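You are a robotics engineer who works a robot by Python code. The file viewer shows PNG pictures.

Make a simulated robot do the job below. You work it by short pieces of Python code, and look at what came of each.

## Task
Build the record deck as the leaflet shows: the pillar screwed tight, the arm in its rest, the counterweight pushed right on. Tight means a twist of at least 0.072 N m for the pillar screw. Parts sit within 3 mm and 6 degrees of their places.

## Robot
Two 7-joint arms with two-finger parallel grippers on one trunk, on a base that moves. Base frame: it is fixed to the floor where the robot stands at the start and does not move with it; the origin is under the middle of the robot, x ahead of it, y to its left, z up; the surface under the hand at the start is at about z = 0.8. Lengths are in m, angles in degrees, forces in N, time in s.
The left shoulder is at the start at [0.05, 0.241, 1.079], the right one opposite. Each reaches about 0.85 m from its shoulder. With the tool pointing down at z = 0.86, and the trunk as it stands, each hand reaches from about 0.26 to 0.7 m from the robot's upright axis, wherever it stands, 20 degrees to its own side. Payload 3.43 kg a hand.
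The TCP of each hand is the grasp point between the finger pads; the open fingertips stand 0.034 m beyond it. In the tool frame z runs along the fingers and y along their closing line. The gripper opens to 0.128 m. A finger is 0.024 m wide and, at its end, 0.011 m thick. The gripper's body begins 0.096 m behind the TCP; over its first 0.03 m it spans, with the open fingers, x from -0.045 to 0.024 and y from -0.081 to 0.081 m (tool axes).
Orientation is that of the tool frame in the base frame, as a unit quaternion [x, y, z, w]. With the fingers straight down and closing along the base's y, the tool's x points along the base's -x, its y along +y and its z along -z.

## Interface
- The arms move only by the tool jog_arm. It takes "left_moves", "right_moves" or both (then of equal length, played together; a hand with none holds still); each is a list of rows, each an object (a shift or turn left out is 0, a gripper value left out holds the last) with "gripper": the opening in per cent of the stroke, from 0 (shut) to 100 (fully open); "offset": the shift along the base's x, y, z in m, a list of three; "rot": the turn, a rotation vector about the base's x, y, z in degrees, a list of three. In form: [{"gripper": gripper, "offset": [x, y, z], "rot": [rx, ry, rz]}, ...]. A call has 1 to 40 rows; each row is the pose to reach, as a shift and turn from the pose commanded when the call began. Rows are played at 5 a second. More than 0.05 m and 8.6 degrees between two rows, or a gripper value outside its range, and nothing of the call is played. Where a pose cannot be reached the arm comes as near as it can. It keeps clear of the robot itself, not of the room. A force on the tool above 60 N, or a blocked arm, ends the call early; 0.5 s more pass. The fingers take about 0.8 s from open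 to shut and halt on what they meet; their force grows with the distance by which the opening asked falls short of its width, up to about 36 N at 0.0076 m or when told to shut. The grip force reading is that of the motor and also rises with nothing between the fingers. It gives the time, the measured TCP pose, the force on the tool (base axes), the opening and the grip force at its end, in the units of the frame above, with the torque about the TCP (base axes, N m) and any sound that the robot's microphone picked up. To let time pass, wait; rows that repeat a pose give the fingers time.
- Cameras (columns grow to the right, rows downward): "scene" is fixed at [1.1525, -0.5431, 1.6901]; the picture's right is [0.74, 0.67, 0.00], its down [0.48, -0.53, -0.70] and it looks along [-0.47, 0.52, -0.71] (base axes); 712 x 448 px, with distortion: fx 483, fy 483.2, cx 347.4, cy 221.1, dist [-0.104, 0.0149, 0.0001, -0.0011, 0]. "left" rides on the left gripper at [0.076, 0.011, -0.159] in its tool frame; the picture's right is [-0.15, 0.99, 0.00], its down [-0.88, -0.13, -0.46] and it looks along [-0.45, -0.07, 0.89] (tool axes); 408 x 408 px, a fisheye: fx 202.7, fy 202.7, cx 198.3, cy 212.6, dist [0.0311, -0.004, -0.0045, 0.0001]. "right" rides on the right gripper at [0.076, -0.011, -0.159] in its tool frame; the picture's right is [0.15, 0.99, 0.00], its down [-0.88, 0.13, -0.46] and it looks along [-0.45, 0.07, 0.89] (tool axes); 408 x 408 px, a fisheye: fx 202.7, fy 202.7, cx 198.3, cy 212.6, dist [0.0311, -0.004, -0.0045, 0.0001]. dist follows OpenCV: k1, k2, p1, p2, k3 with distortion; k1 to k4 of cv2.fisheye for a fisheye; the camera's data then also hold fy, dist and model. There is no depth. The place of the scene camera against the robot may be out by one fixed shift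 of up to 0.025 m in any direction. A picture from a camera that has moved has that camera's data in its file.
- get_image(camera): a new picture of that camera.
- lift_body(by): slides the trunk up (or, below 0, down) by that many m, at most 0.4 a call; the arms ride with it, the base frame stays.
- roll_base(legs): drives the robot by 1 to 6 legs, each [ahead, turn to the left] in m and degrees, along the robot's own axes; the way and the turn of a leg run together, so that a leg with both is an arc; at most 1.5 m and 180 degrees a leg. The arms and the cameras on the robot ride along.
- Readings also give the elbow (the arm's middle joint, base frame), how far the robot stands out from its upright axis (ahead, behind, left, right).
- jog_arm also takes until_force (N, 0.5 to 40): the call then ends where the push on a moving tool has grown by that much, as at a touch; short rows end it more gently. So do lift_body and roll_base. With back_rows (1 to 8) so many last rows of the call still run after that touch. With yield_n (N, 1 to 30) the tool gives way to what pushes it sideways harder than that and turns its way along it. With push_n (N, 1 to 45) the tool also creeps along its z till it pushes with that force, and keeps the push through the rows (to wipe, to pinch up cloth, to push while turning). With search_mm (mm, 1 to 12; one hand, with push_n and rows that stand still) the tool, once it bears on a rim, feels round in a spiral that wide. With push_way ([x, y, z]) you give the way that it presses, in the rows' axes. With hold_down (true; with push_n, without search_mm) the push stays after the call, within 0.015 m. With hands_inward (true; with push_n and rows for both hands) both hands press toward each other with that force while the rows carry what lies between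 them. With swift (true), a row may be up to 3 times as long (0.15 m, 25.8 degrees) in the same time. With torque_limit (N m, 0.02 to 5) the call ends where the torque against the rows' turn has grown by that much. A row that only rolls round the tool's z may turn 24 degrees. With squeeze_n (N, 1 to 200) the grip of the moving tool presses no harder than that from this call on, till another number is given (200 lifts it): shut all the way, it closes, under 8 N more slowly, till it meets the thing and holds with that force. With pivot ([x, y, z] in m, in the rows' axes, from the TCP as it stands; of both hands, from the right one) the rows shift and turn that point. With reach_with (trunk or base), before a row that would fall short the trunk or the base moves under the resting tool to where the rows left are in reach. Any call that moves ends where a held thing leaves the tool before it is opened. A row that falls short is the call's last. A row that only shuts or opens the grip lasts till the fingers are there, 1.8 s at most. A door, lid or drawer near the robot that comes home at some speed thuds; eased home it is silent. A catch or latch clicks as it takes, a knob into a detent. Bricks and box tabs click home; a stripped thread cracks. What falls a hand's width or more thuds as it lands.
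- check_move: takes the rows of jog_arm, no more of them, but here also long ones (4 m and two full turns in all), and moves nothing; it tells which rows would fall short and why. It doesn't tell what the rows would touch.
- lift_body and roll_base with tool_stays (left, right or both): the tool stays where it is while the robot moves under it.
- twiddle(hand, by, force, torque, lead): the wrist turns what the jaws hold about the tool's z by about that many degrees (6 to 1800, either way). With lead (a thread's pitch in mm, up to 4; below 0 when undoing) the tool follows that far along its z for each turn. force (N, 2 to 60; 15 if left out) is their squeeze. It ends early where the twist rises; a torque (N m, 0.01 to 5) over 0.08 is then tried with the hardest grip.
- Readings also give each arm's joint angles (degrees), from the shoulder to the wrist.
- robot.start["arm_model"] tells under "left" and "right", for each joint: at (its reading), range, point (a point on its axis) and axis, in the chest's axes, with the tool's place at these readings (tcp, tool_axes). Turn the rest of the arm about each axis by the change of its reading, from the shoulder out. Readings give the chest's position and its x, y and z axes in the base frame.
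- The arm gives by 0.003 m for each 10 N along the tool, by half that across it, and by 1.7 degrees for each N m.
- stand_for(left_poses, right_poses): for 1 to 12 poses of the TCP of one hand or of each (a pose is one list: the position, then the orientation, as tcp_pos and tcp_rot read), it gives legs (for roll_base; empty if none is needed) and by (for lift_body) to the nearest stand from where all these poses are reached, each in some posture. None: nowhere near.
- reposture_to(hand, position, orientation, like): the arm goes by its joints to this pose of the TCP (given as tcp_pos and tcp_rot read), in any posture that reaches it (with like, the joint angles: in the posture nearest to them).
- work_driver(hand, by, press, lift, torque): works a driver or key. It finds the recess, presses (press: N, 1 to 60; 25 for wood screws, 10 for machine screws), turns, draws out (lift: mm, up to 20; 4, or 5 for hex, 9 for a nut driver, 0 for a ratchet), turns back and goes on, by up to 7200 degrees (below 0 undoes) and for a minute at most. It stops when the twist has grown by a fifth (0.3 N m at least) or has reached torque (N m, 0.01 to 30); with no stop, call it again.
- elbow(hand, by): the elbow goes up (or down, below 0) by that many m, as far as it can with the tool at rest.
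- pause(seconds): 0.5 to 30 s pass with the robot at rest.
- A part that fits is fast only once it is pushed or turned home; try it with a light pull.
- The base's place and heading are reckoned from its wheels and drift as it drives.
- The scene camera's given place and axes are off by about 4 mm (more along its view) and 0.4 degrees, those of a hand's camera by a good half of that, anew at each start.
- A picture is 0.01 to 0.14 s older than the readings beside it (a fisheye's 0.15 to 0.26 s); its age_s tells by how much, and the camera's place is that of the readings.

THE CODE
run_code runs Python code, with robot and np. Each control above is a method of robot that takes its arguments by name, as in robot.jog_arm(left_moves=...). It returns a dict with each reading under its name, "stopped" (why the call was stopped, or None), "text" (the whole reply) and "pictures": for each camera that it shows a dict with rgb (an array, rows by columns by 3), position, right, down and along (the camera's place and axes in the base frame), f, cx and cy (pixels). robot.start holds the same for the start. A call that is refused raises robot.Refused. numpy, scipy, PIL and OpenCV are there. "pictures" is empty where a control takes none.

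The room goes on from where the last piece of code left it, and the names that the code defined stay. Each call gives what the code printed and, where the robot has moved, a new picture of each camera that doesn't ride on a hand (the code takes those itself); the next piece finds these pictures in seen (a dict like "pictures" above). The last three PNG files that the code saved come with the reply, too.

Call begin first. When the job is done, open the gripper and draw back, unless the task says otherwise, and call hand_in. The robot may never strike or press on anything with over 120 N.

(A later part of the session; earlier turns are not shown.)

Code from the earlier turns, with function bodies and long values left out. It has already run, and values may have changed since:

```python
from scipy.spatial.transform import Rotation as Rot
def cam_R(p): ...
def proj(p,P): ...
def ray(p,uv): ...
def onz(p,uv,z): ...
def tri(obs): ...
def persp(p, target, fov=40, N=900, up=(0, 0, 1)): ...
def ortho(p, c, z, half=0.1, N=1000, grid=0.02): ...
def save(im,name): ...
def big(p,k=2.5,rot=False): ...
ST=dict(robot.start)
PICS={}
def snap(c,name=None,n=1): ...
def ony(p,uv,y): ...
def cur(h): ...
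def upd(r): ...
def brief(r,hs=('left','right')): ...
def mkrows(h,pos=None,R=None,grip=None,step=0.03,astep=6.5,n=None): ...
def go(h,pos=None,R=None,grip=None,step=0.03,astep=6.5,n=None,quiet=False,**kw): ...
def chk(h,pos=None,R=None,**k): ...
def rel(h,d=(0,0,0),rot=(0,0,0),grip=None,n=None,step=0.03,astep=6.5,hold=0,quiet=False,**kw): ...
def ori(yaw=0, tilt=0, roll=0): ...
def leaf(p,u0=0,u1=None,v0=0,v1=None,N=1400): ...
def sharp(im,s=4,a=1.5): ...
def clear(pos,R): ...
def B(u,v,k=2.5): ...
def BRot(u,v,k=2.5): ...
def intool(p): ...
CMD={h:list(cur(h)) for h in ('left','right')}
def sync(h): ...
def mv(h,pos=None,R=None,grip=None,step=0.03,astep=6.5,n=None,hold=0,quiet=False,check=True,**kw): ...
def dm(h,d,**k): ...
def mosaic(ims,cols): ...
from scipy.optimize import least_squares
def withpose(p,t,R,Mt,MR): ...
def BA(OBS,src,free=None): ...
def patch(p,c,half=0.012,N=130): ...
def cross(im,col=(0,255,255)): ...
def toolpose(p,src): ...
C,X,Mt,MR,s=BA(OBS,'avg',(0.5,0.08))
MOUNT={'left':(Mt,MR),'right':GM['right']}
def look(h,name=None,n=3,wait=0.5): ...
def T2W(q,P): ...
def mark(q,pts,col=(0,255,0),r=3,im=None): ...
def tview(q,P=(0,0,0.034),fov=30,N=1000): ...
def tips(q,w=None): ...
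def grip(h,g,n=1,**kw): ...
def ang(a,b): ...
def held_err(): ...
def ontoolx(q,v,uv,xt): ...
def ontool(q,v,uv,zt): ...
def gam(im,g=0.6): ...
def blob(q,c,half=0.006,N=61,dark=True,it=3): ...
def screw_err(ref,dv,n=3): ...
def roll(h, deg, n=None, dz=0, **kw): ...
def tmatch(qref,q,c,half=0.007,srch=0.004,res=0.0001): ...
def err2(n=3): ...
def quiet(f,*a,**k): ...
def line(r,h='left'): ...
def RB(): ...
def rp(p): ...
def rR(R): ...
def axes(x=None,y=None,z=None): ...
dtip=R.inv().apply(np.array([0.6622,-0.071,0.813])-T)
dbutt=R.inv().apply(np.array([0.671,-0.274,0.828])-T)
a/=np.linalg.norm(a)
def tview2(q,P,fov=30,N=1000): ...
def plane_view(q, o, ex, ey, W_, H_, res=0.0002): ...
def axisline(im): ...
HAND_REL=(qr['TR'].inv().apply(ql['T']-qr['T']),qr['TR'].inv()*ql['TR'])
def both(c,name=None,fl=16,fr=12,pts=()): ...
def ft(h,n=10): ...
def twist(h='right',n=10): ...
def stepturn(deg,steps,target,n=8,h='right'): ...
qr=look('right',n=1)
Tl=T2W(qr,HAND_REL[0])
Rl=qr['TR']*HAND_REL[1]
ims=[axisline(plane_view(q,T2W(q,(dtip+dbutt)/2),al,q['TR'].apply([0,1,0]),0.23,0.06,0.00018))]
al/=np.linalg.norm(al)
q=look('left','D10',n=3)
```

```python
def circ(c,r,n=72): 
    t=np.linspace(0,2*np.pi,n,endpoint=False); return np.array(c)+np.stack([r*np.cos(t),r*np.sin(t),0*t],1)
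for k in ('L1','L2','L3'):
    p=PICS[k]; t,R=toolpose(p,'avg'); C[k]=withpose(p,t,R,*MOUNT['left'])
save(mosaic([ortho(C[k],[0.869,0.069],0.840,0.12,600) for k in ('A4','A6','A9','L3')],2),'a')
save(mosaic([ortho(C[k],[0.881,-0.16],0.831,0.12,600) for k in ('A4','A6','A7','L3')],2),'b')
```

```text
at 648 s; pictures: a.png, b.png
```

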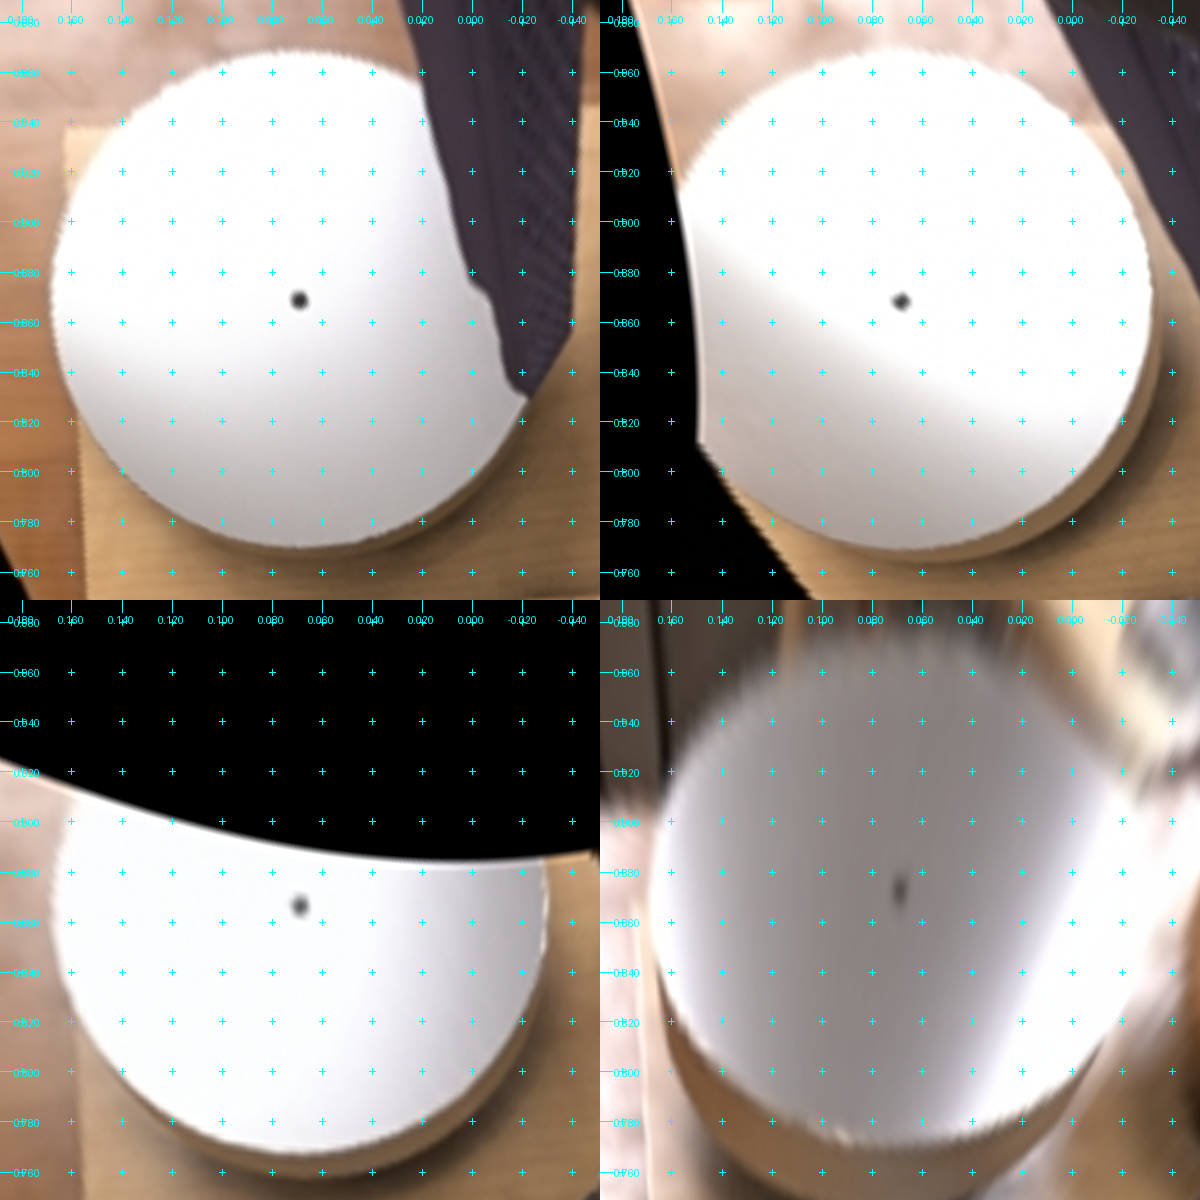

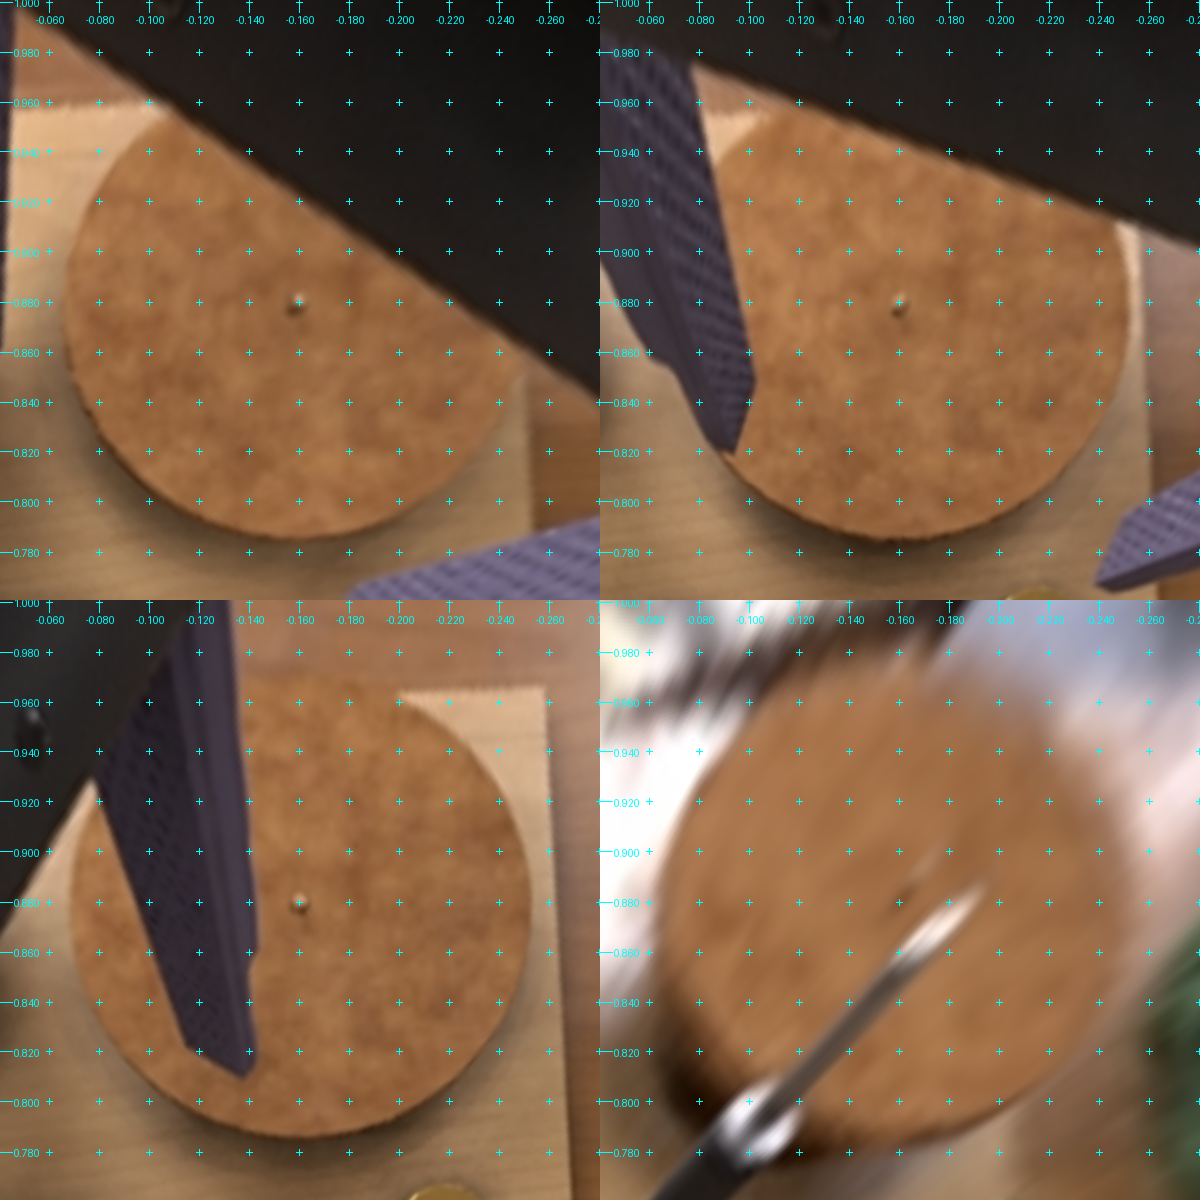

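```python
ims=[]
sp=np.array([0.4337,0.1584,0.844])
for k in ('A8','A1','A2'):
    v=persp(C[k],sp+[0,0,0.015],30,600); v['rgb']=gam(v['rgb'])
    im=mark(v,list(circ(sp,0.035,24))+list(circ(sp+[0,0,0.010],0.035,24))+[sp+[0,0,z] for z in (0.01,0.02,0.03,0.036,0.04)],r=1); ims.append(im)
v=persp(C['D4r'],sp+[0,0,0.015],22,600); v['rgb']=gam(v['rgb']); ims.append(v['rgb'])
save(mosaic(ims,2),'a')
# gripper body seen by the other camera
qr=C['D4r']; ql=C['D4l']
v=persp(qr,T2W(ql,[0,0,-0.1]),60,900)
save(mark(v,[T2W(ql,[x,y,z]) for x in (0.024,) for y in (-0.081,-0.07,-0.06,0.06,0.07,0.081) for z in (-0.096,-0.126,-0.15)],r=2),'b')
```

```text
at 648 s; pictures: a.png, b.png
```

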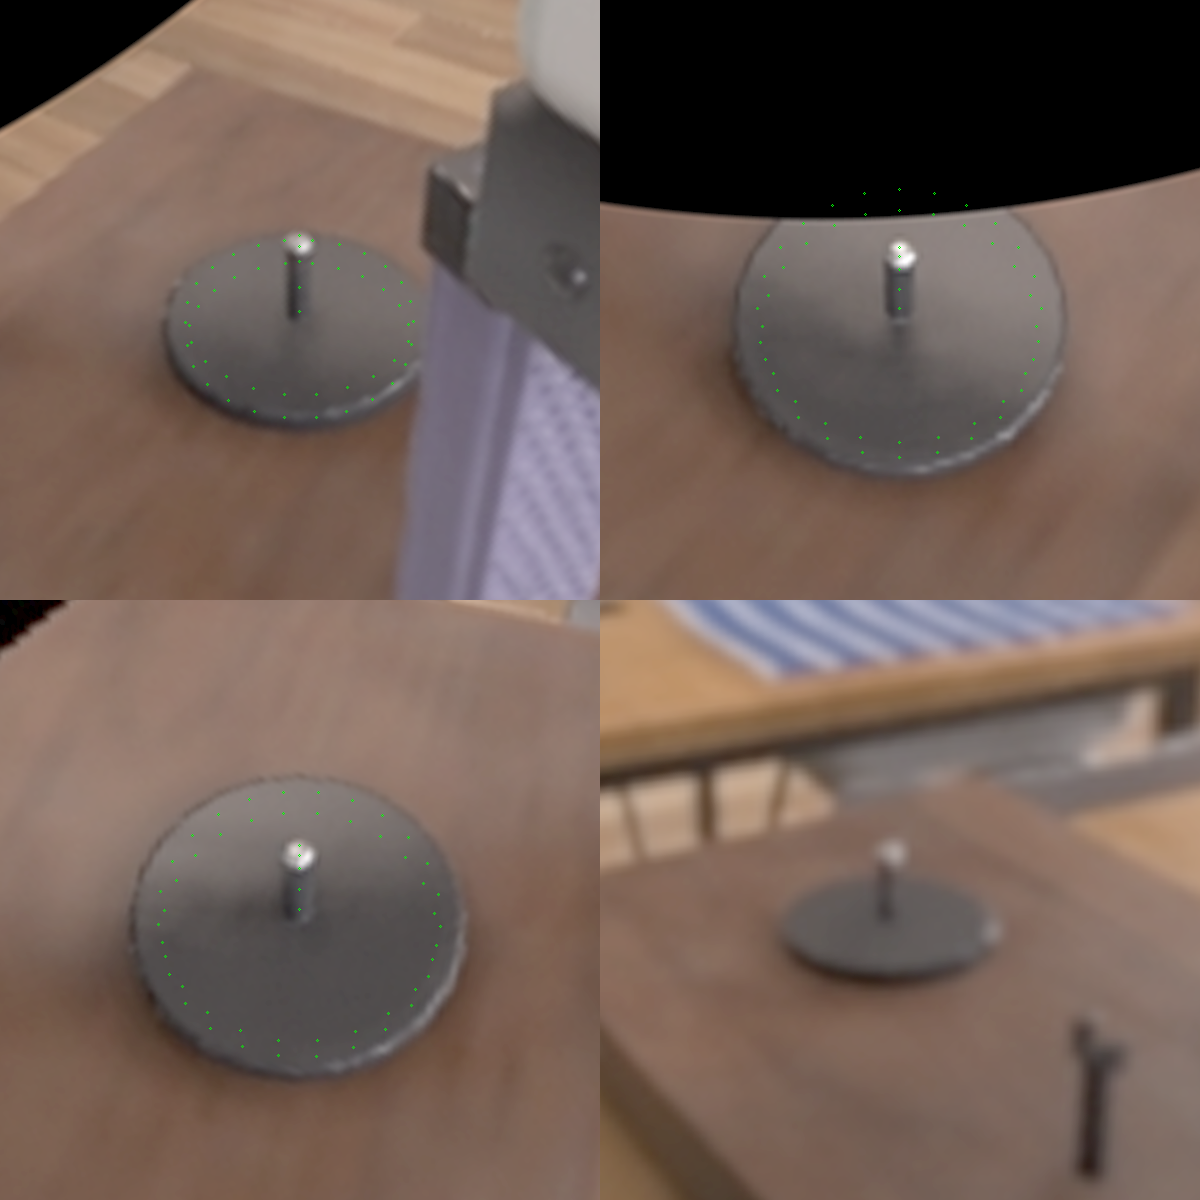

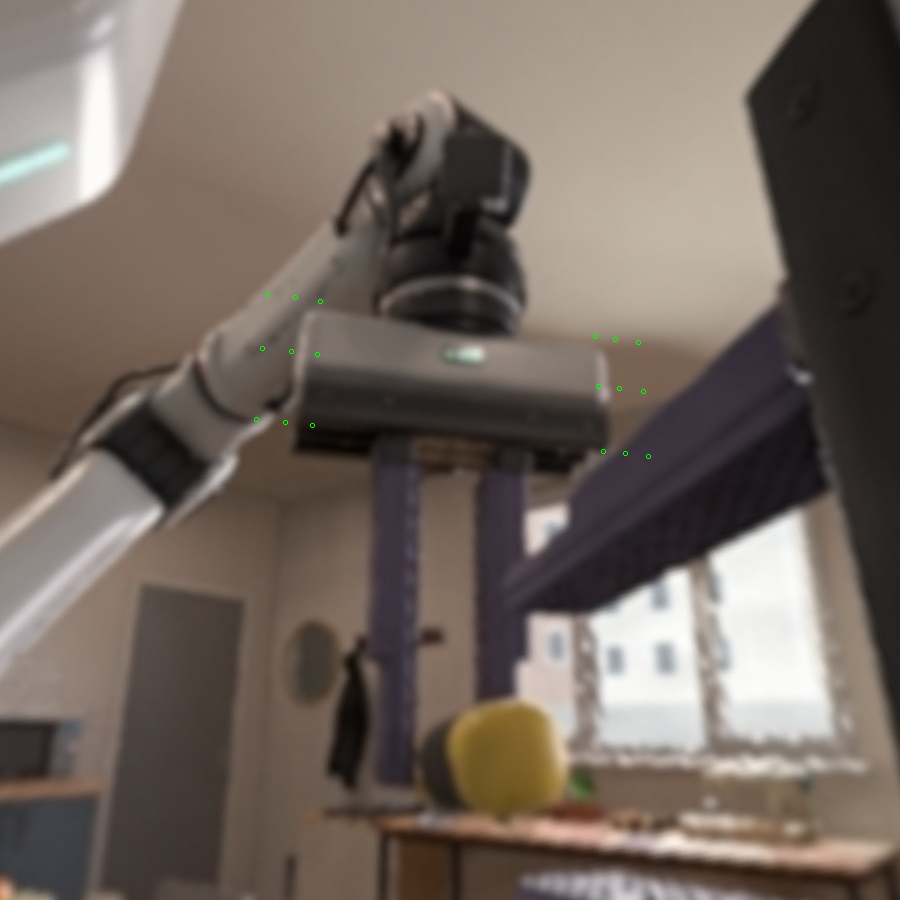

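```python
def horiz(az,th): 
    az,th=np.radians([az,th]); return axes(z=[np.cos(az)*np.cos(th),np.sin(az)*np.cos(th),-np.sin(th)],y=[0,0,1])
def rimpose(c,Rad,az,th,d,w,gap=0.002):
    R=horiz(az,th); u=np.array([np.cos(np.radians(az)),np.sin(np.radians(az)),0])
    rim=np.array(c)-Rad*u
    return rim+R.apply([0,w/2-gap,d-0.034]),R
OFF=np.array([-0.001,-0.0013,0])
PC=np.array([0.868,0.069,0.828])+OFF
mv('left',[0.70,-0.03,1.0],ori(80,0),quiet=True)
mv('left',[0.72,0.12,1.0],ori(45,0),quiet=True,grip=25)
Tp,Rp=rimpose(PC,0.1,-55,18,-0.03,0.032); print(Tp)
chk('left',Tp+[0,0,0.08],Rp)
mv('left',Tp+[0,0,0.08],Rp)
Tq,Rq=rimpose(sp+[0,0,0.03],0.1,-85,0,0.025,0.012,0); print(Tq)
chk('left',Tq,Rq); chk('left',*rimpose(sp+[0,0,0.012],0.1,-85,0,-0.02,0.012,0))
```

```text
[0.7772 0.1959 0.8611]
every row is in reach
t=657.5 stopped=None
 left pos [0.7765, 0.1973, 0.9397] rot [0.772, 0.24, 0.179, 0.561] F [-0.2, 0.4, 0.0] T [-0.01, 0.03, 0.0] w 0.0316 gf 0.1
   j [115.1, 112.2, -117.6, 88.4, -30.4, 43.9, 12.3]
  | left joints allow a turn about the tool's z of: [210.0, -210.0]
   err mm [-0.7  1.4 -1.4] deg [ 0.12 -0.41 -0.17] elbow [0.3552, 0.4268, 1.0379]
[0.4242 0.267  0.88  ]
every row is in reach
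every row is in reach
at 658 s; pictures: scene
```

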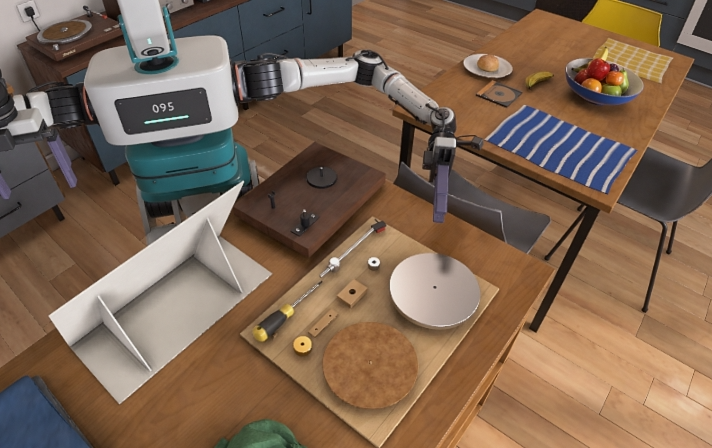

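```python
mv('left',Tp,Rp,step=0.015,until_force=4)
q=look('left','P1',n=4); print(q['T'])
v=persp(q,PC+[-0.03,0.04,0],60,1200); v['rgb']=gam(v['rgb'],0.8)
save(mark(v,list(circ(PC,0.1,36))+list(circ(PC+[0,0,0.012],0.1,36))+tips(q),r=2),'a')
```

```text
t=661.1 stopped=None
 left pos [0.7771, 0.1953, 0.8599] rot [0.772, 0.239, 0.178, 0.562] F [-0.2, -0.1, -0.7] T [-0.01, 0.0, 0.01] w 0.0316 gf 0.0
   j [125.7, 111.9, -138.0, 83.0, -20.7, 41.7, -3.8]
  | left joints allow a turn about the tool's z of: [190.0, -200.0]
   err mm [-0.1 -0.6 -1.2] deg [ 0.02 -0.42 -0.34] elbow [0.3609, 0.4164, 1.015]
[0.7772 0.1953 0.8601]
at 662 s; pictures: scene, a.png
```

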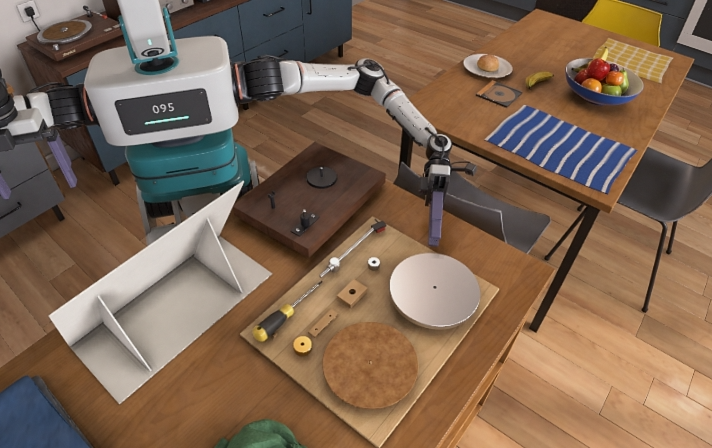

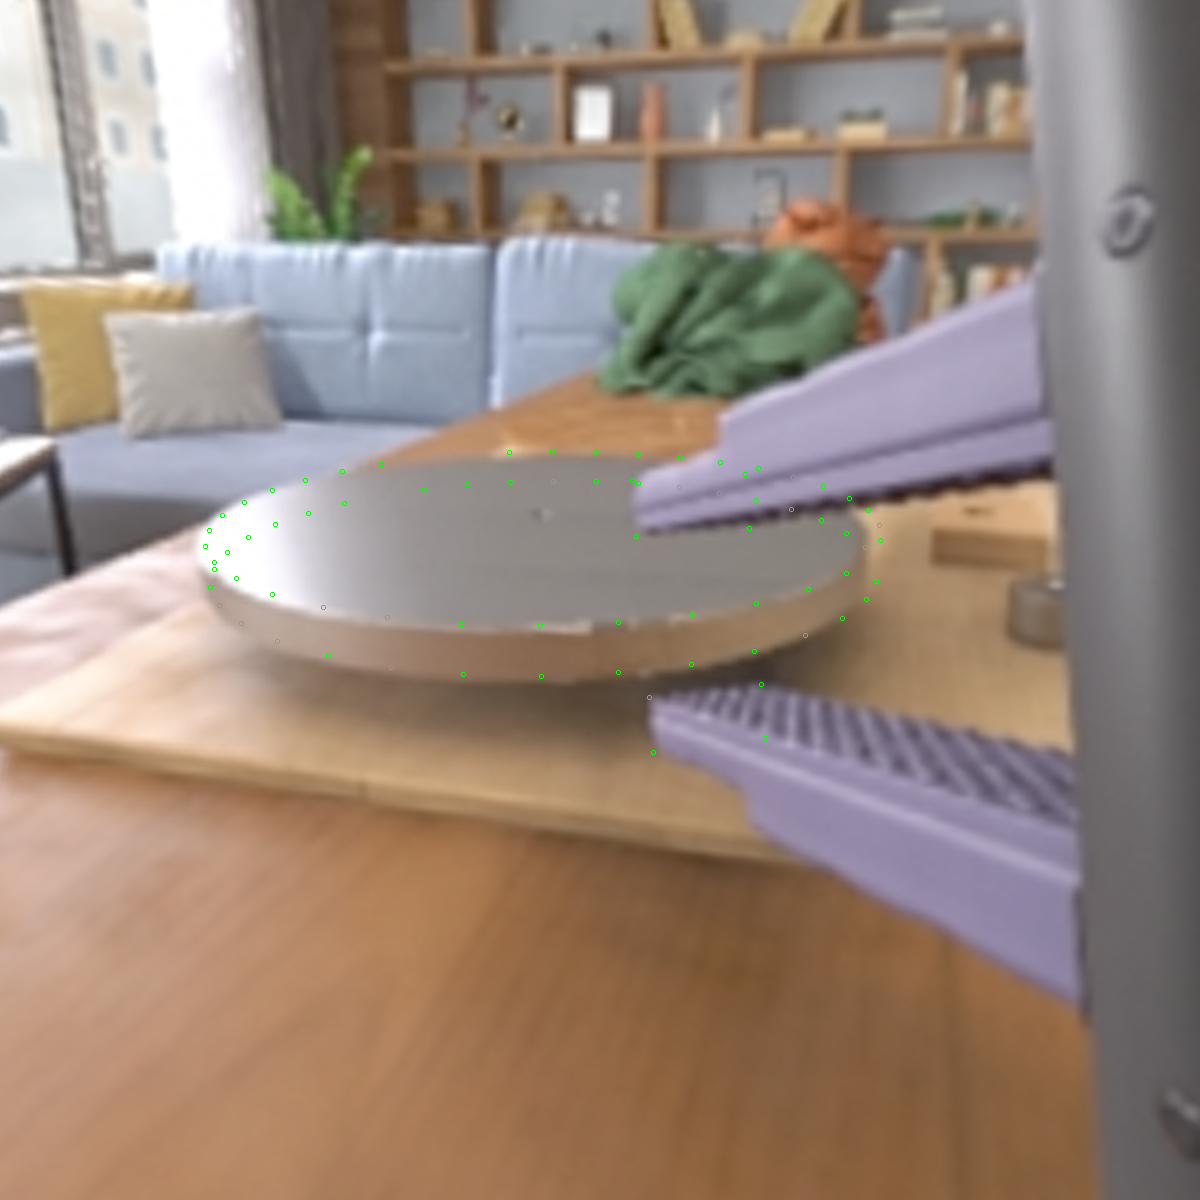

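```python
print('plinth corners',onz(C['A2'],BRot(129,574),0.844),onz(C['A2'],BRot(679,538),0.844),onz(C['A2'],BRot(742,978),0.844),onz(C['A8'],BRot(22,460),0.844))
PC=np.array([0.868,0.069,0.828])+OFF+np.array([0.0017,0.0008,0])
Tp,Rp=rimpose(PC,0.1,-55,8,-0.02,0.064,gap=0.0015); print(Tp)
mv('left',Tp+[0,0,0.012],Rp,grip=50,quiet=True)
mv('left',Tp+[0,0,0.001],Rp,step=0.003,until_force=3)
q=look('left','P2',n=4); print(q['T'])
v=persp(q,PC+[-0.03,0.04,0],60,1200); v['rgb']=gam(v['rgb'],0.7)
save(mark(v,list(circ(PC,0.1,36))+list(circ(PC+[0,0,0.012],0.1,36))+tips(q),r=2),'a')
```

```text
plinth corners [0.5468 0.2918 0.844 ] [ 0.5873 -0.0447  0.844 ] [ 0.3434 -0.0753  0.844 ] [0.2958 0.281  0.844 ]
[0.7831 0.1907 0.8657]
t=663.9 stopped=None
 left pos [0.7825, 0.1918, 0.8664] rot [0.72, 0.226, 0.199, 0.625] F [-0.2, -0.1, 0.2] T [-0.01, -0.02, 0.0] w 0.0635 gf 0.0
   j [145.9, 121.4, -146.7, 78.6, -26.7, 47.8, -5.7]
  | left joints allow a turn about the tool's z of: [180.0, -180.0]
   err mm [-0.6  1.1 -0.3] deg [ 0.14 -0.19  0.06] elbow [0.3541, 0.3986, 0.9536]
[0.783  0.192  0.8657]
at 664 s; pictures: scene, a.png
```

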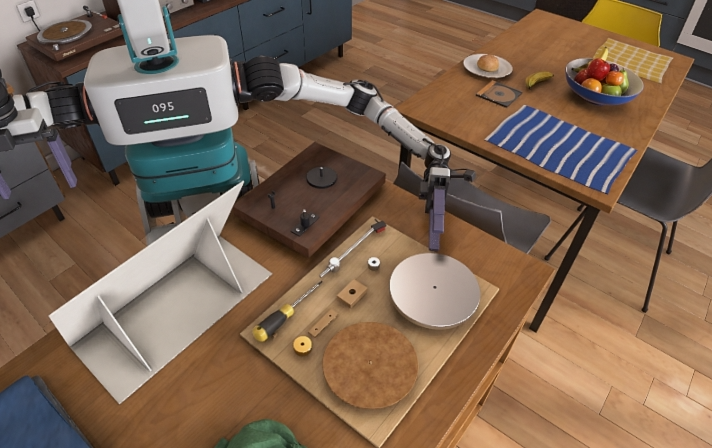

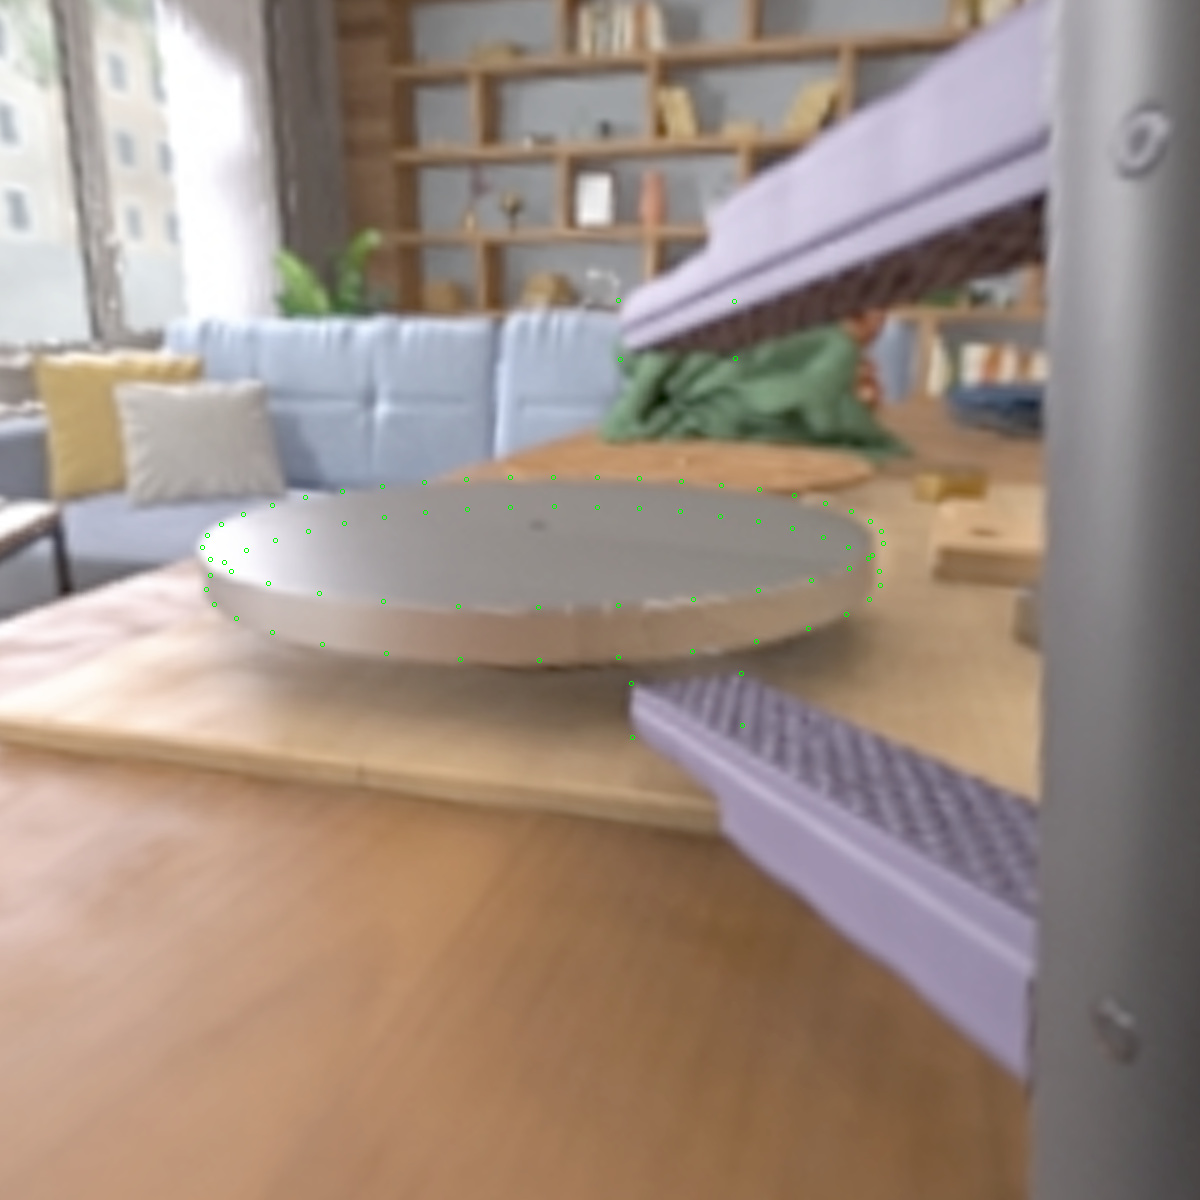

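```python
z=CMD['left'][1].apply([0,0,1])
dm('left',z*0.057+[0,0,-0.0005],step=0.003,until_force=2.5)
q=look('left','P3',n=4); print(q['T'],q['TR'].inv().apply(PC-q['T']))
v=persp(q,PC+[-0.03,0.04,0],70,1100); v['rgb']=gam(v['rgb'],0.7)
save(mark(v,list(circ(PC,0.1,36))+list(circ(PC+[0,0,0.012],0.1,36))+tips(q),r=2),'a')
```

```text
Traceback (most recent call last):
  File "code74", line 3, in <module>
    dm('left',z*0.057+[0,0,-0.0005],step=0.003,until_force=2.5)
    ~~^^^^^^^^^^^^^^^^^^^^^^^^^^^^^^^^^^^^^^^^^^^^^^^^^^^^^^^^^
  File "code15", line 27, in dm
    def dm(h,d,**k): return mv(h,CMD[h][0]+np.array(d,float),**k)
                            ~~^^^^^^^^^^^^^^^^^^^^^^^^^^^^^^^^^^^
  File "code15", line 18, in mv
    if 'every row is in reach' not in t: raise Exception(t)
                                         ^^^^^^^^^^^^^^^^^^
Exception: left hand would fall short: row 18, 19, 20 (row 18: joint 1, 3 at its end (1 is at the shoulder); short by 0.005 m and 0.0 degrees; another posture of the arm reaches the last pose; with reach_with the robot looks for a place from which the rows are in reach)
at 664 s; pictures: scene
```

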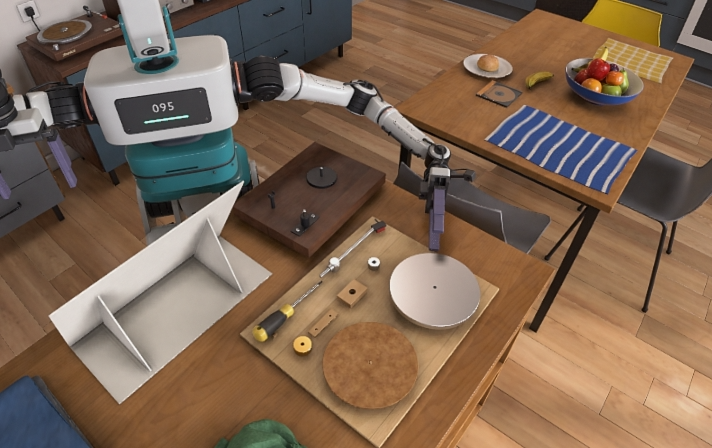

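```python
AM=robot.start['arm_model']
def chest():
    return np.array(ST['chest position']),np.array(ST['chest axes']).T
def fk(h,j,ch=None):
    m=AM[h]; R=np.eye(3); t=np.zeros(3); pts=[]
    for i in range(7):
        p=np.array(m['point'][i]); a_=np.array(m['axis'][i]); a_=a_/np.linalg.norm(a_)
        pts.append(R@p+t)
        Ri=Rot.from_rotvec(a_*np.radians(j[i]-m['at'][i])).as_matrix()
        t=t+R@(p-Ri@p); R=R@Ri
    T=R@np.array(m['tcp'])+t; Rt=R@np.array(m['tool_axes']).T
    c,A=ch or chest()
    return A@T+c,Rot.from_matrix(A@Rt),[A@p+c for p in pts]
T,R,P=fk('left',ST['left_joint angles']); print(T,R.as_quat(),P[3],ST['left_tcp_pos'],ST['left_tcp_rot'],ST['left_elbow'])
def ik(h,pos,R,j0,ch=None,w=0.0002,ez=None):
    lo,hi=np.array(AM[h]['range']).T
    def f(j):
        T,Rt,P=fk(h,j,ch); r=[(T-pos)*10,(Rt*R.inv()).as_rotvec(),w*(j-j0)/57]
        if ez is not None: r.append([(P[3][2]-ez)*1])
        return np.concatenate(r)
    s=least_squares(f,np.clip(j0,lo+1e-3,hi-1e-3),bounds=(lo,hi),max_nfev=80)
    return s.x,np.linalg.norm(s.fun[:6])
def postures(h,pos,R,ezs,n=6,ch=None):
    lo,hi=np.array(AM[h]['range']).T; rng=np.random.default_rng(0); out=[]
    for ez in ezs:
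        found=[]
        for i in range(n):
            j,e=ik(h,pos,R,lo+(hi-lo)*rng.uniform(0.2,0.8,7),ch,ez=ez)
            P=fk(h,j,ch)[2]
            if e<0.003 and abs(P[3][2]-ez)<0.01 and not any(np.abs(j-f).max()<10 for f in found):
                found.append(j); print(ez,j.round(0),'elbow',P[3].round(3),'margin %.0f'%np.minimum(j-lo,hi-j).min())
        out+=found
    return out
Tg,Rg=rimpose(PC,0.1,-55,8,0.037,0.064,gap=0.0015)
postures('left',Tg,Rg,[0.95,1.0,1.05,1.1]); print()
Tq,Rq=rimpose(sp+[0,0,0.018],0.1,-85,0,0.037,0.012,0)
postures('left',Tq,Rq,[0.95,1.0,1.05,1.1,1.15])
```

```text
[0.7829 0.1918 0.8655] [0.7201 0.226  0.1996 0.625 ] [0.3536 0.3986 0.9553] [0.7826, 0.1918, 0.8665] [0.72, 0.226, 0.199, 0.625] [0.3559, 0.4005, 0.9584]
0.95 [-20.  62.  18.  76. -26.  42.  -6.] elbow [0.39 0.38 0.95] margin 46
1.0 [-27.  72.  10.  76.   1.  40. -23.] elbow [0.407 0.394 1.   ] margin 39
1.05 [-32.  84.   0.  76.  28.  43. -40.] elbow [0.432 0.391 1.05 ] margin 34
1.05 [  84.   25.  125.   76.  -29. -113.  140.] elbow [0.57  0.107 1.05 ] margin 2
1.1 [-48.  97.  -1.  76.  55.  52. -54.] elbow [0.468 0.367 1.1  ] margin 18
1.1 [  96.   34.  136.   76.  -50. -104.  129.] elbow [0.573 0.149 1.1  ] margin 11
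1.1 [ -48.   97.   -1.   76. -125.  -52.  126.] elbow [0.468 0.367 1.1  ] margin 18

0.95 [-62.  23.  60.  95. -31. 103. -14.] elbow [0.137 0.38  0.95 ] margin 4
1.1 [  83.  134. -136.   95.   -1.   92.  -51.] elbow [0.22  0.441 1.1  ] margin 11
1.15 [  -1.  105. -103.   95. -144. -107.   84.] elbow [0.429 0.389 1.15 ] margin 8
1.15 [170.  76.  83.  95.  37. 108. -97.] elbow [0.439 0.384 1.147] margin 0
1.15 [  -2.  105. -103.   95.   36.  107.  -96.] elbow [0.43  0.389 1.15 ] margin 8
at 664 s; pictures: none, as the robot has not moved
```

```python
def ch_at(hd,x=0.088,y=-0.04,z=1.09): return np.array([x,y,z]),Rot.from_euler('z',hd,degrees=True).as_matrix()
lo,hi=np.array(AM['left']['range']).T
def best(pos,R,ch,j0=np.array([-20,62,18,76,-26,42,-6.]),ezs=(0.96,1.0,1.05,1.1)):
    out=[]
    for ez in ezs:
        j,e=ik('left',pos,R,j0,ch,ez=ez)
        if e<0.003: out.append((np.minimum(j-lo,hi-j).min().round(),j.round(),fk('left',j,ch)[2][3].round(2)))
    return out
MC=np.array([0.879,-0.160,0.828])+OFF
for hd in (-20,-10,0):
    print('heading',hd)
    for nm,(T_,R_) in [('pick',(Tg,Rg)),('mat',rimpose(MC,0.093,-60,10,0.03,0.06)),('place-75',rimpose(sp+[0,0,0.018],0.1,-75,0,0.037,0.012,0)),('place-60',rimpose(sp+[0,0,0.018],0.1,-60,0,0.037,0.012,0))]:
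        for o in best(T_,R_,ch_at(hd),ezs=(0.96,1.03)): print('  ',nm,*o)
```

```text
heading -20
   pick 65.0 [ 29.  62. -35.  67. -20.  40.  -9.] [0.39 0.39 0.96]
   pick 57.0 [ 62.  69. -90.  67.  23.  41. -34.] [0.42 0.4  1.03]
   mat 63.0 [ 55.  43. -65.  65. -23.  21.  -4.] [0.47 0.29 0.96]
   mat 42.0 [  76.   44. -105.   65.   41.   24.  -45.] [0.5  0.28 1.03]
   place-75 4.0 [-62.  32.  50. 105. -29.  86. -16.] [0.07 0.41 0.96]
   place-60 0.0 [-66.  14.  52. 116. -32.  78. -16.] [-0.    0.35  0.96]
   place-60 0.0 [-66.  14.  52. 116. -32.  78. -16.] [-0.    0.35  0.96]
heading -10
   pick 53.0 [ 51.  48. -56.  55. -21.  43.  -9.] [0.39 0.37 0.96]
   pick 41.0 [  75.   51. -106.   55.   28.   44.  -33.] [0.42 0.38 1.03]
   mat 46.0 [ 62.  24. -68.  48. -27.  29.  -4.] [0.45 0.25 0.96]
   mat 33.0 [  80.   24. -114.   48.   41.   31.  -37.] [0.48 0.25 1.03]
   place-75 11.0 [-55.  46.  38. 105. -27.  79. -16.] [0.06 0.45 0.96]
   place-75 0.0 [-66.  56.  37. 105. -16.  75. -27.] [0.08 0.47 1.01]
   place-60 3.0 [-63.  30.  43. 117. -30.  68. -17.] [-0.01  0.39  0.96]
heading 0
   pick 33.0 [ 60.  28. -57.  35. -31.  52.  -8.] [0.39 0.33 0.96]
   pick 20.0 [  80.   27. -127.   35.   44.   54.  -31.] [0.42 0.33 1.03]
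   place-75 28.0 [-38.  60.  18. 102. -24.  74. -17.] [0.06 0.47 0.96]
   place-75 15.0 [-51.  76.  16. 102.  -5.  69. -34.] [0.1  0.5  1.03]
   place-60 11.0 [-55.  47.  31. 116. -27.  60. -18.] [-0.02  0.44  0.96]
   place-60 0.0 [-66.  59.  31. 116. -11.  56. -33.] [0.01 0.47 1.01]
at 664 s; pictures: none, as the robot has not moved
```

```python
mv('left',CMD['left'][0]+[-0.01,0.015,0.12],horiz(-55,20),quiet=True)
mv('left',[0.74,0.06,1.02],horiz(-65,30))
print(ST['right_tcp_pos'],ST['right_elbow'])
```

```text
t=667.5 stopped=None
 left pos [0.7394, 0.061, 1.0189] rot [0.846, 0.186, 0.11, 0.488] F [0.2, -0.4, 0.3] T [0.03, 0.0, -0.03] w 0.0635 gf 0.0
   j [105.7, 99.9, -94.4, 103.5, -57.9, 49.2, 52.9]
  | left joints allow a turn about the tool's z of: [230.0, -120.0]
   err mm [-0.6  1.  -1.1] deg [ 0.1  -0.24 -0.05] elbow [0.4065, 0.4126, 1.0826]
[0.1897, -0.4289, 1.0814] [-0.0401, -0.5608, 1.1764]
at 667 s; pictures: scene
```

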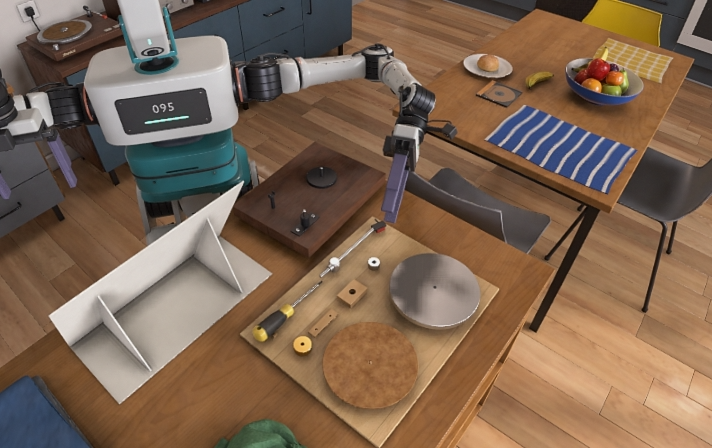

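```python
r=robot.roll_base(legs=[[0,23]],tool_stays='left'); upd(r); brief(r); sync('left'); sync('right'); print(r['robot x, y, heading'],r['left_elbow'])
Tp,Rp=rimpose(PC,0.1,-55,8,-0.025,0.064,gap=0.0015)
mv('left',Tp+[0,0,0.08],Rp)
rows=mkrows('left',Tp,Rp,n=4)+[{'offset':(Tg-cur('left')[0]).tolist()}]
print(robot.check_move(left_moves=rows)['text'])
```

```text
t=671.8 stopped=None
 left pos [0.7397, 0.0622, 1.0202] rot [0.846, 0.187, 0.11, 0.487] F [0.2, -0.1, 0.1] T [0.01, -0.02, -0.03] w 0.0635 gf 0.1
   j [99.6, 58.9, -95.6, 84.8, -48.0, 43.0, 45.2]
 right pos [0.3371, -0.3573, 1.0791] rot [0.086, 0.996, 0.002, -0.001] F [-0.3, -0.6, -0.3] T [0.01, -0.01, 0.0] w 0.1279 gf 0.1
   j [121.3, 62.8, -78.3, 120.2, -54.6, 114.9, -113.5]
[0.0873, -0.0389, -10.8] [0.3984, 0.4088, 1.1221]
t=674.0 stopped=None
 left pos [0.7823, 0.1928, 0.9466] rot [0.719, 0.225, 0.197, 0.627] F [0.0, -0.4, 0.5] T [-0.02, -0.01, 0.0] w 0.0635 gf 0.0
   j [61.7, 66.3, -70.3, 71.0, -9.1, 40.6, -5.7]
  | left joints allow a turn about the tool's z of: [190.0, -200.0]
   err mm [ 2.  -2.   0.2] deg [-0.13 -0.17 -0.19] elbow [0.3612, 0.4373, 1.0324]
every row is in reach
at 674 s; pictures: scene
```

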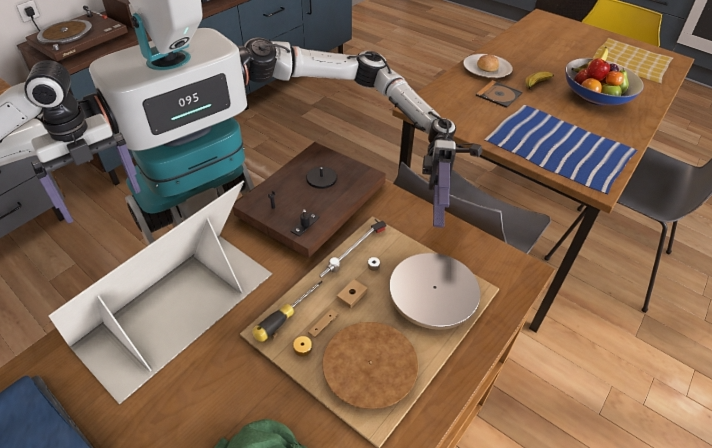

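```python
CMD['left'][0]=CMD['left'][0]+np.array([0.001,-0.001,0])
mv('left',Tp+[0,0,0.001],Rp,step=0.012,until_force=3)
q=look('left','P4',n=4); print(q['T'])
v=persp(q,PC+[-0.03,0.04,0],50,1200); v['rgb']=gam(v['rgb'],0.7)
save(mark(v,list(circ(PC,0.1,48))+list(circ(PC+[0,0,0.012],0.1,48))+tips(q)+[PC+[0,0,0.012]],r=2).crop((0,300,1200,900)),'a')
```

```text
t=677.7 stopped=None
 left pos [0.7793, 0.1937, 0.8675] rot [0.719, 0.226, 0.196, 0.628] F [0.9, 0.0, 0.6] T [-0.01, 0.02, 0.02] w 0.0635 gf 0.0
   j [51.4, 60.5, -66.5, 62.9, -4.3, 44.2, -17.4]
  | left joints allow a turn about the tool's z of: [170.0, -210.0]
   err mm [-1.  -1.1  0.1] deg [-0.26 -0.04 -0.2 ] elbow [0.361, 0.4207, 0.9932]
[0.7796 0.1938 0.8671]
at 678 s; pictures: scene, a.png
```

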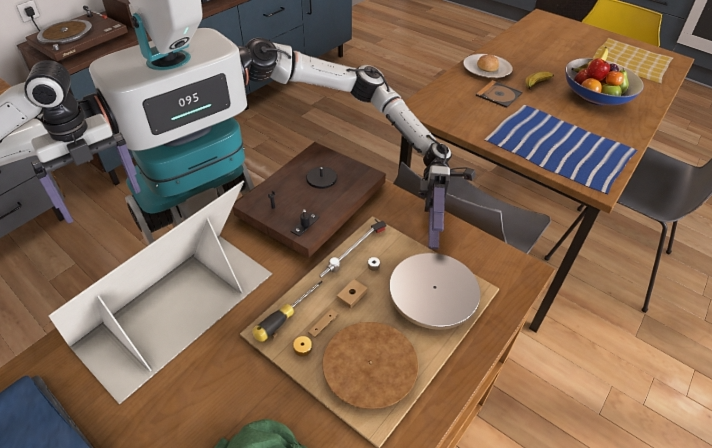

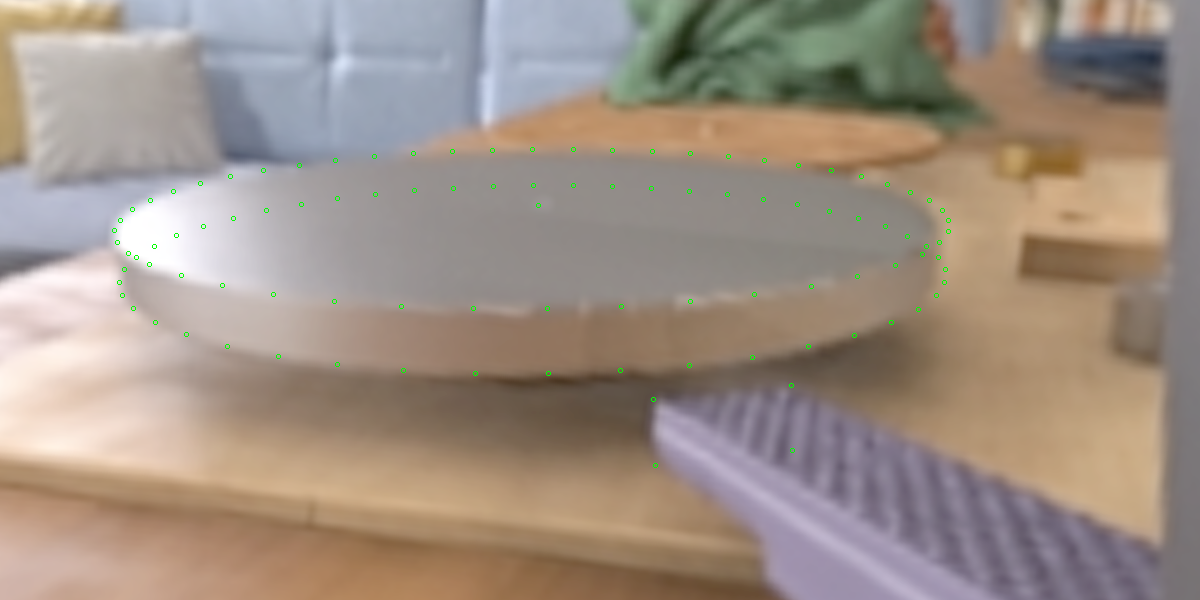

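```python
z=CMD['left'][1].apply([0,0,1])
dm('left',z*0.062+[0.0015,0.001,-0.001],step=0.003,until_force=2.5)
q=look('left','P5',n=4); print(q['T'],q['TR'].inv().apply(PC-q['T']),ST['left_force'])
v=persp(q,PC+[-0.03,0.04,0],70,1100); v['rgb']=gam(v['rgb'],0.7)
save(mark(v,list(circ(PC,0.1,36))+list(circ(PC+[0,0,0.012],0.1,36))+tips(q),r=2).crop((0,200,1100,900)),'a')
```

```text
t=681.5 stopped=stopped in row 14 (left hand): the force on the tool changed by as much as was asked; the commanded pose now lies on the row's line, as far along as the tool got
 left pos [0.801, 0.1648, 0.861] rot [0.719, 0.226, 0.196, 0.628] F [0.3, 1.4, -0.2] T [0.01, 0.0, 0.01] w 0.0635 gf 0.0
   j [55.8, 55.0, -70.8, 58.2, -3.5, 42.9, -17.9]
  | left joints allow a turn about the tool's z of: [170.0, -210.0]
  | stopped in row 14 (left hand): the force on the tool changed by as much as was asked; the commanded pose now lies on the row's line, as far along as the tool got
   err mm [0. 0. 0.] deg [0. 0. 0.] elbow [0.3863, 0.4, 0.9894]
[0.801  0.1658 0.8609] [ 0.     -0.0166  0.1218] [-0.2, -0.3, -0.2]
at 682 s; pictures: scene, a.png
```

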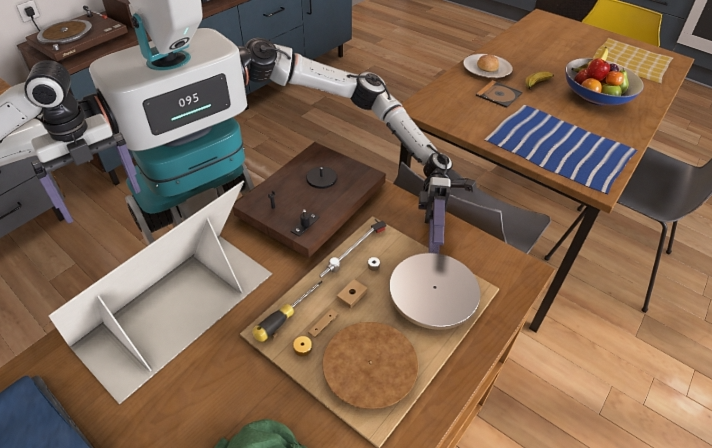

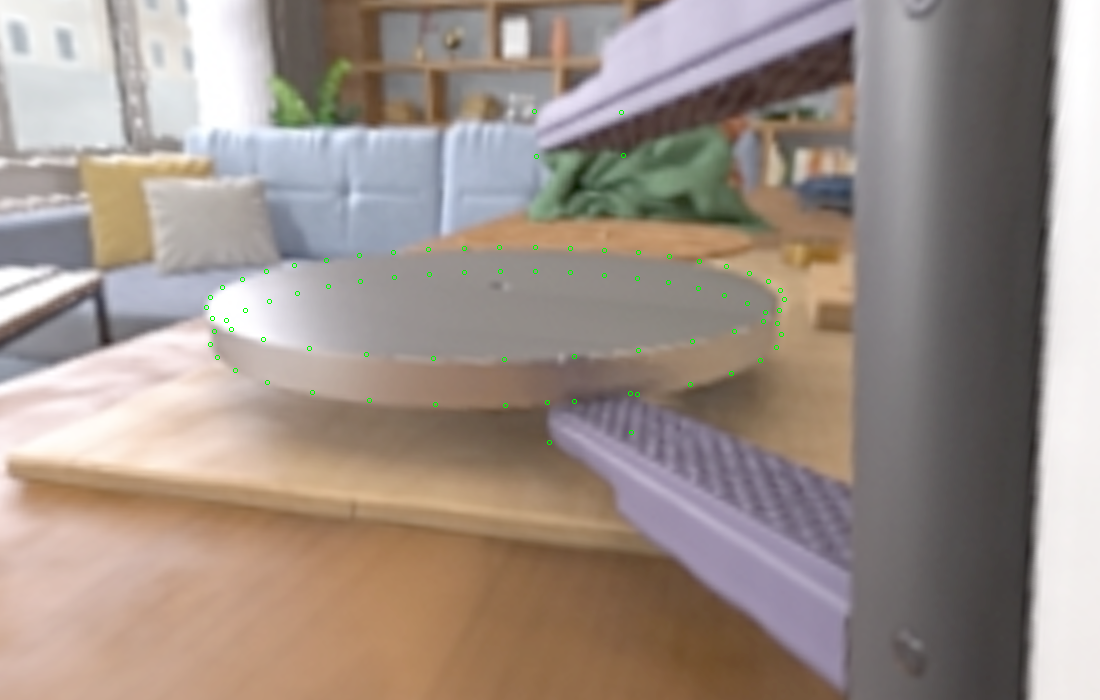

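```python
dm('left',[0,0,-0.0015],quiet=True)
dm('left',z*0.025+[0,0,0.0005],step=0.003,until_force=3)
q=look('left','P6',n=4); print(q['T'],q['TR'].inv().apply(PC-q['T']),ST['left_force'],ST['left_torque'])
v=persp(q,PC+[-0.03,0.04,0],70,1100); v['rgb']=gam(v['rgb'],0.7)
save(mark(v,list(circ(PC,0.1,36))+list(circ(PC+[0,0,0.012],0.1,36))+tips(q),r=2).crop((0,200,1100,900)),'a')
```

```text
t=685.0 stopped=None
 left pos [0.8153, 0.1458, 0.8557] rot [0.719, 0.226, 0.196, 0.628] F [-0.4, 0.3, 0.1] T [0.01, 0.03, 0.0] w 0.0635 gf 0.2
   j [57.1, 50.7, -71.1, 54.3, -4.7, 42.5, -17.6]
  | left joints allow a turn about the tool's z of: [170.0, -210.0]
   err mm [ 0.1  1.3 -0.8] deg [0. 0. 0.] elbow [0.3977, 0.3805, 0.982]
[0.8156 0.1451 0.8564] [-0.0001 -0.0154  0.0962] [-0.8, -0.6, -0.6] [-0.01, 0.0, 0.0]
at 685 s; pictures: scene, a.png
```

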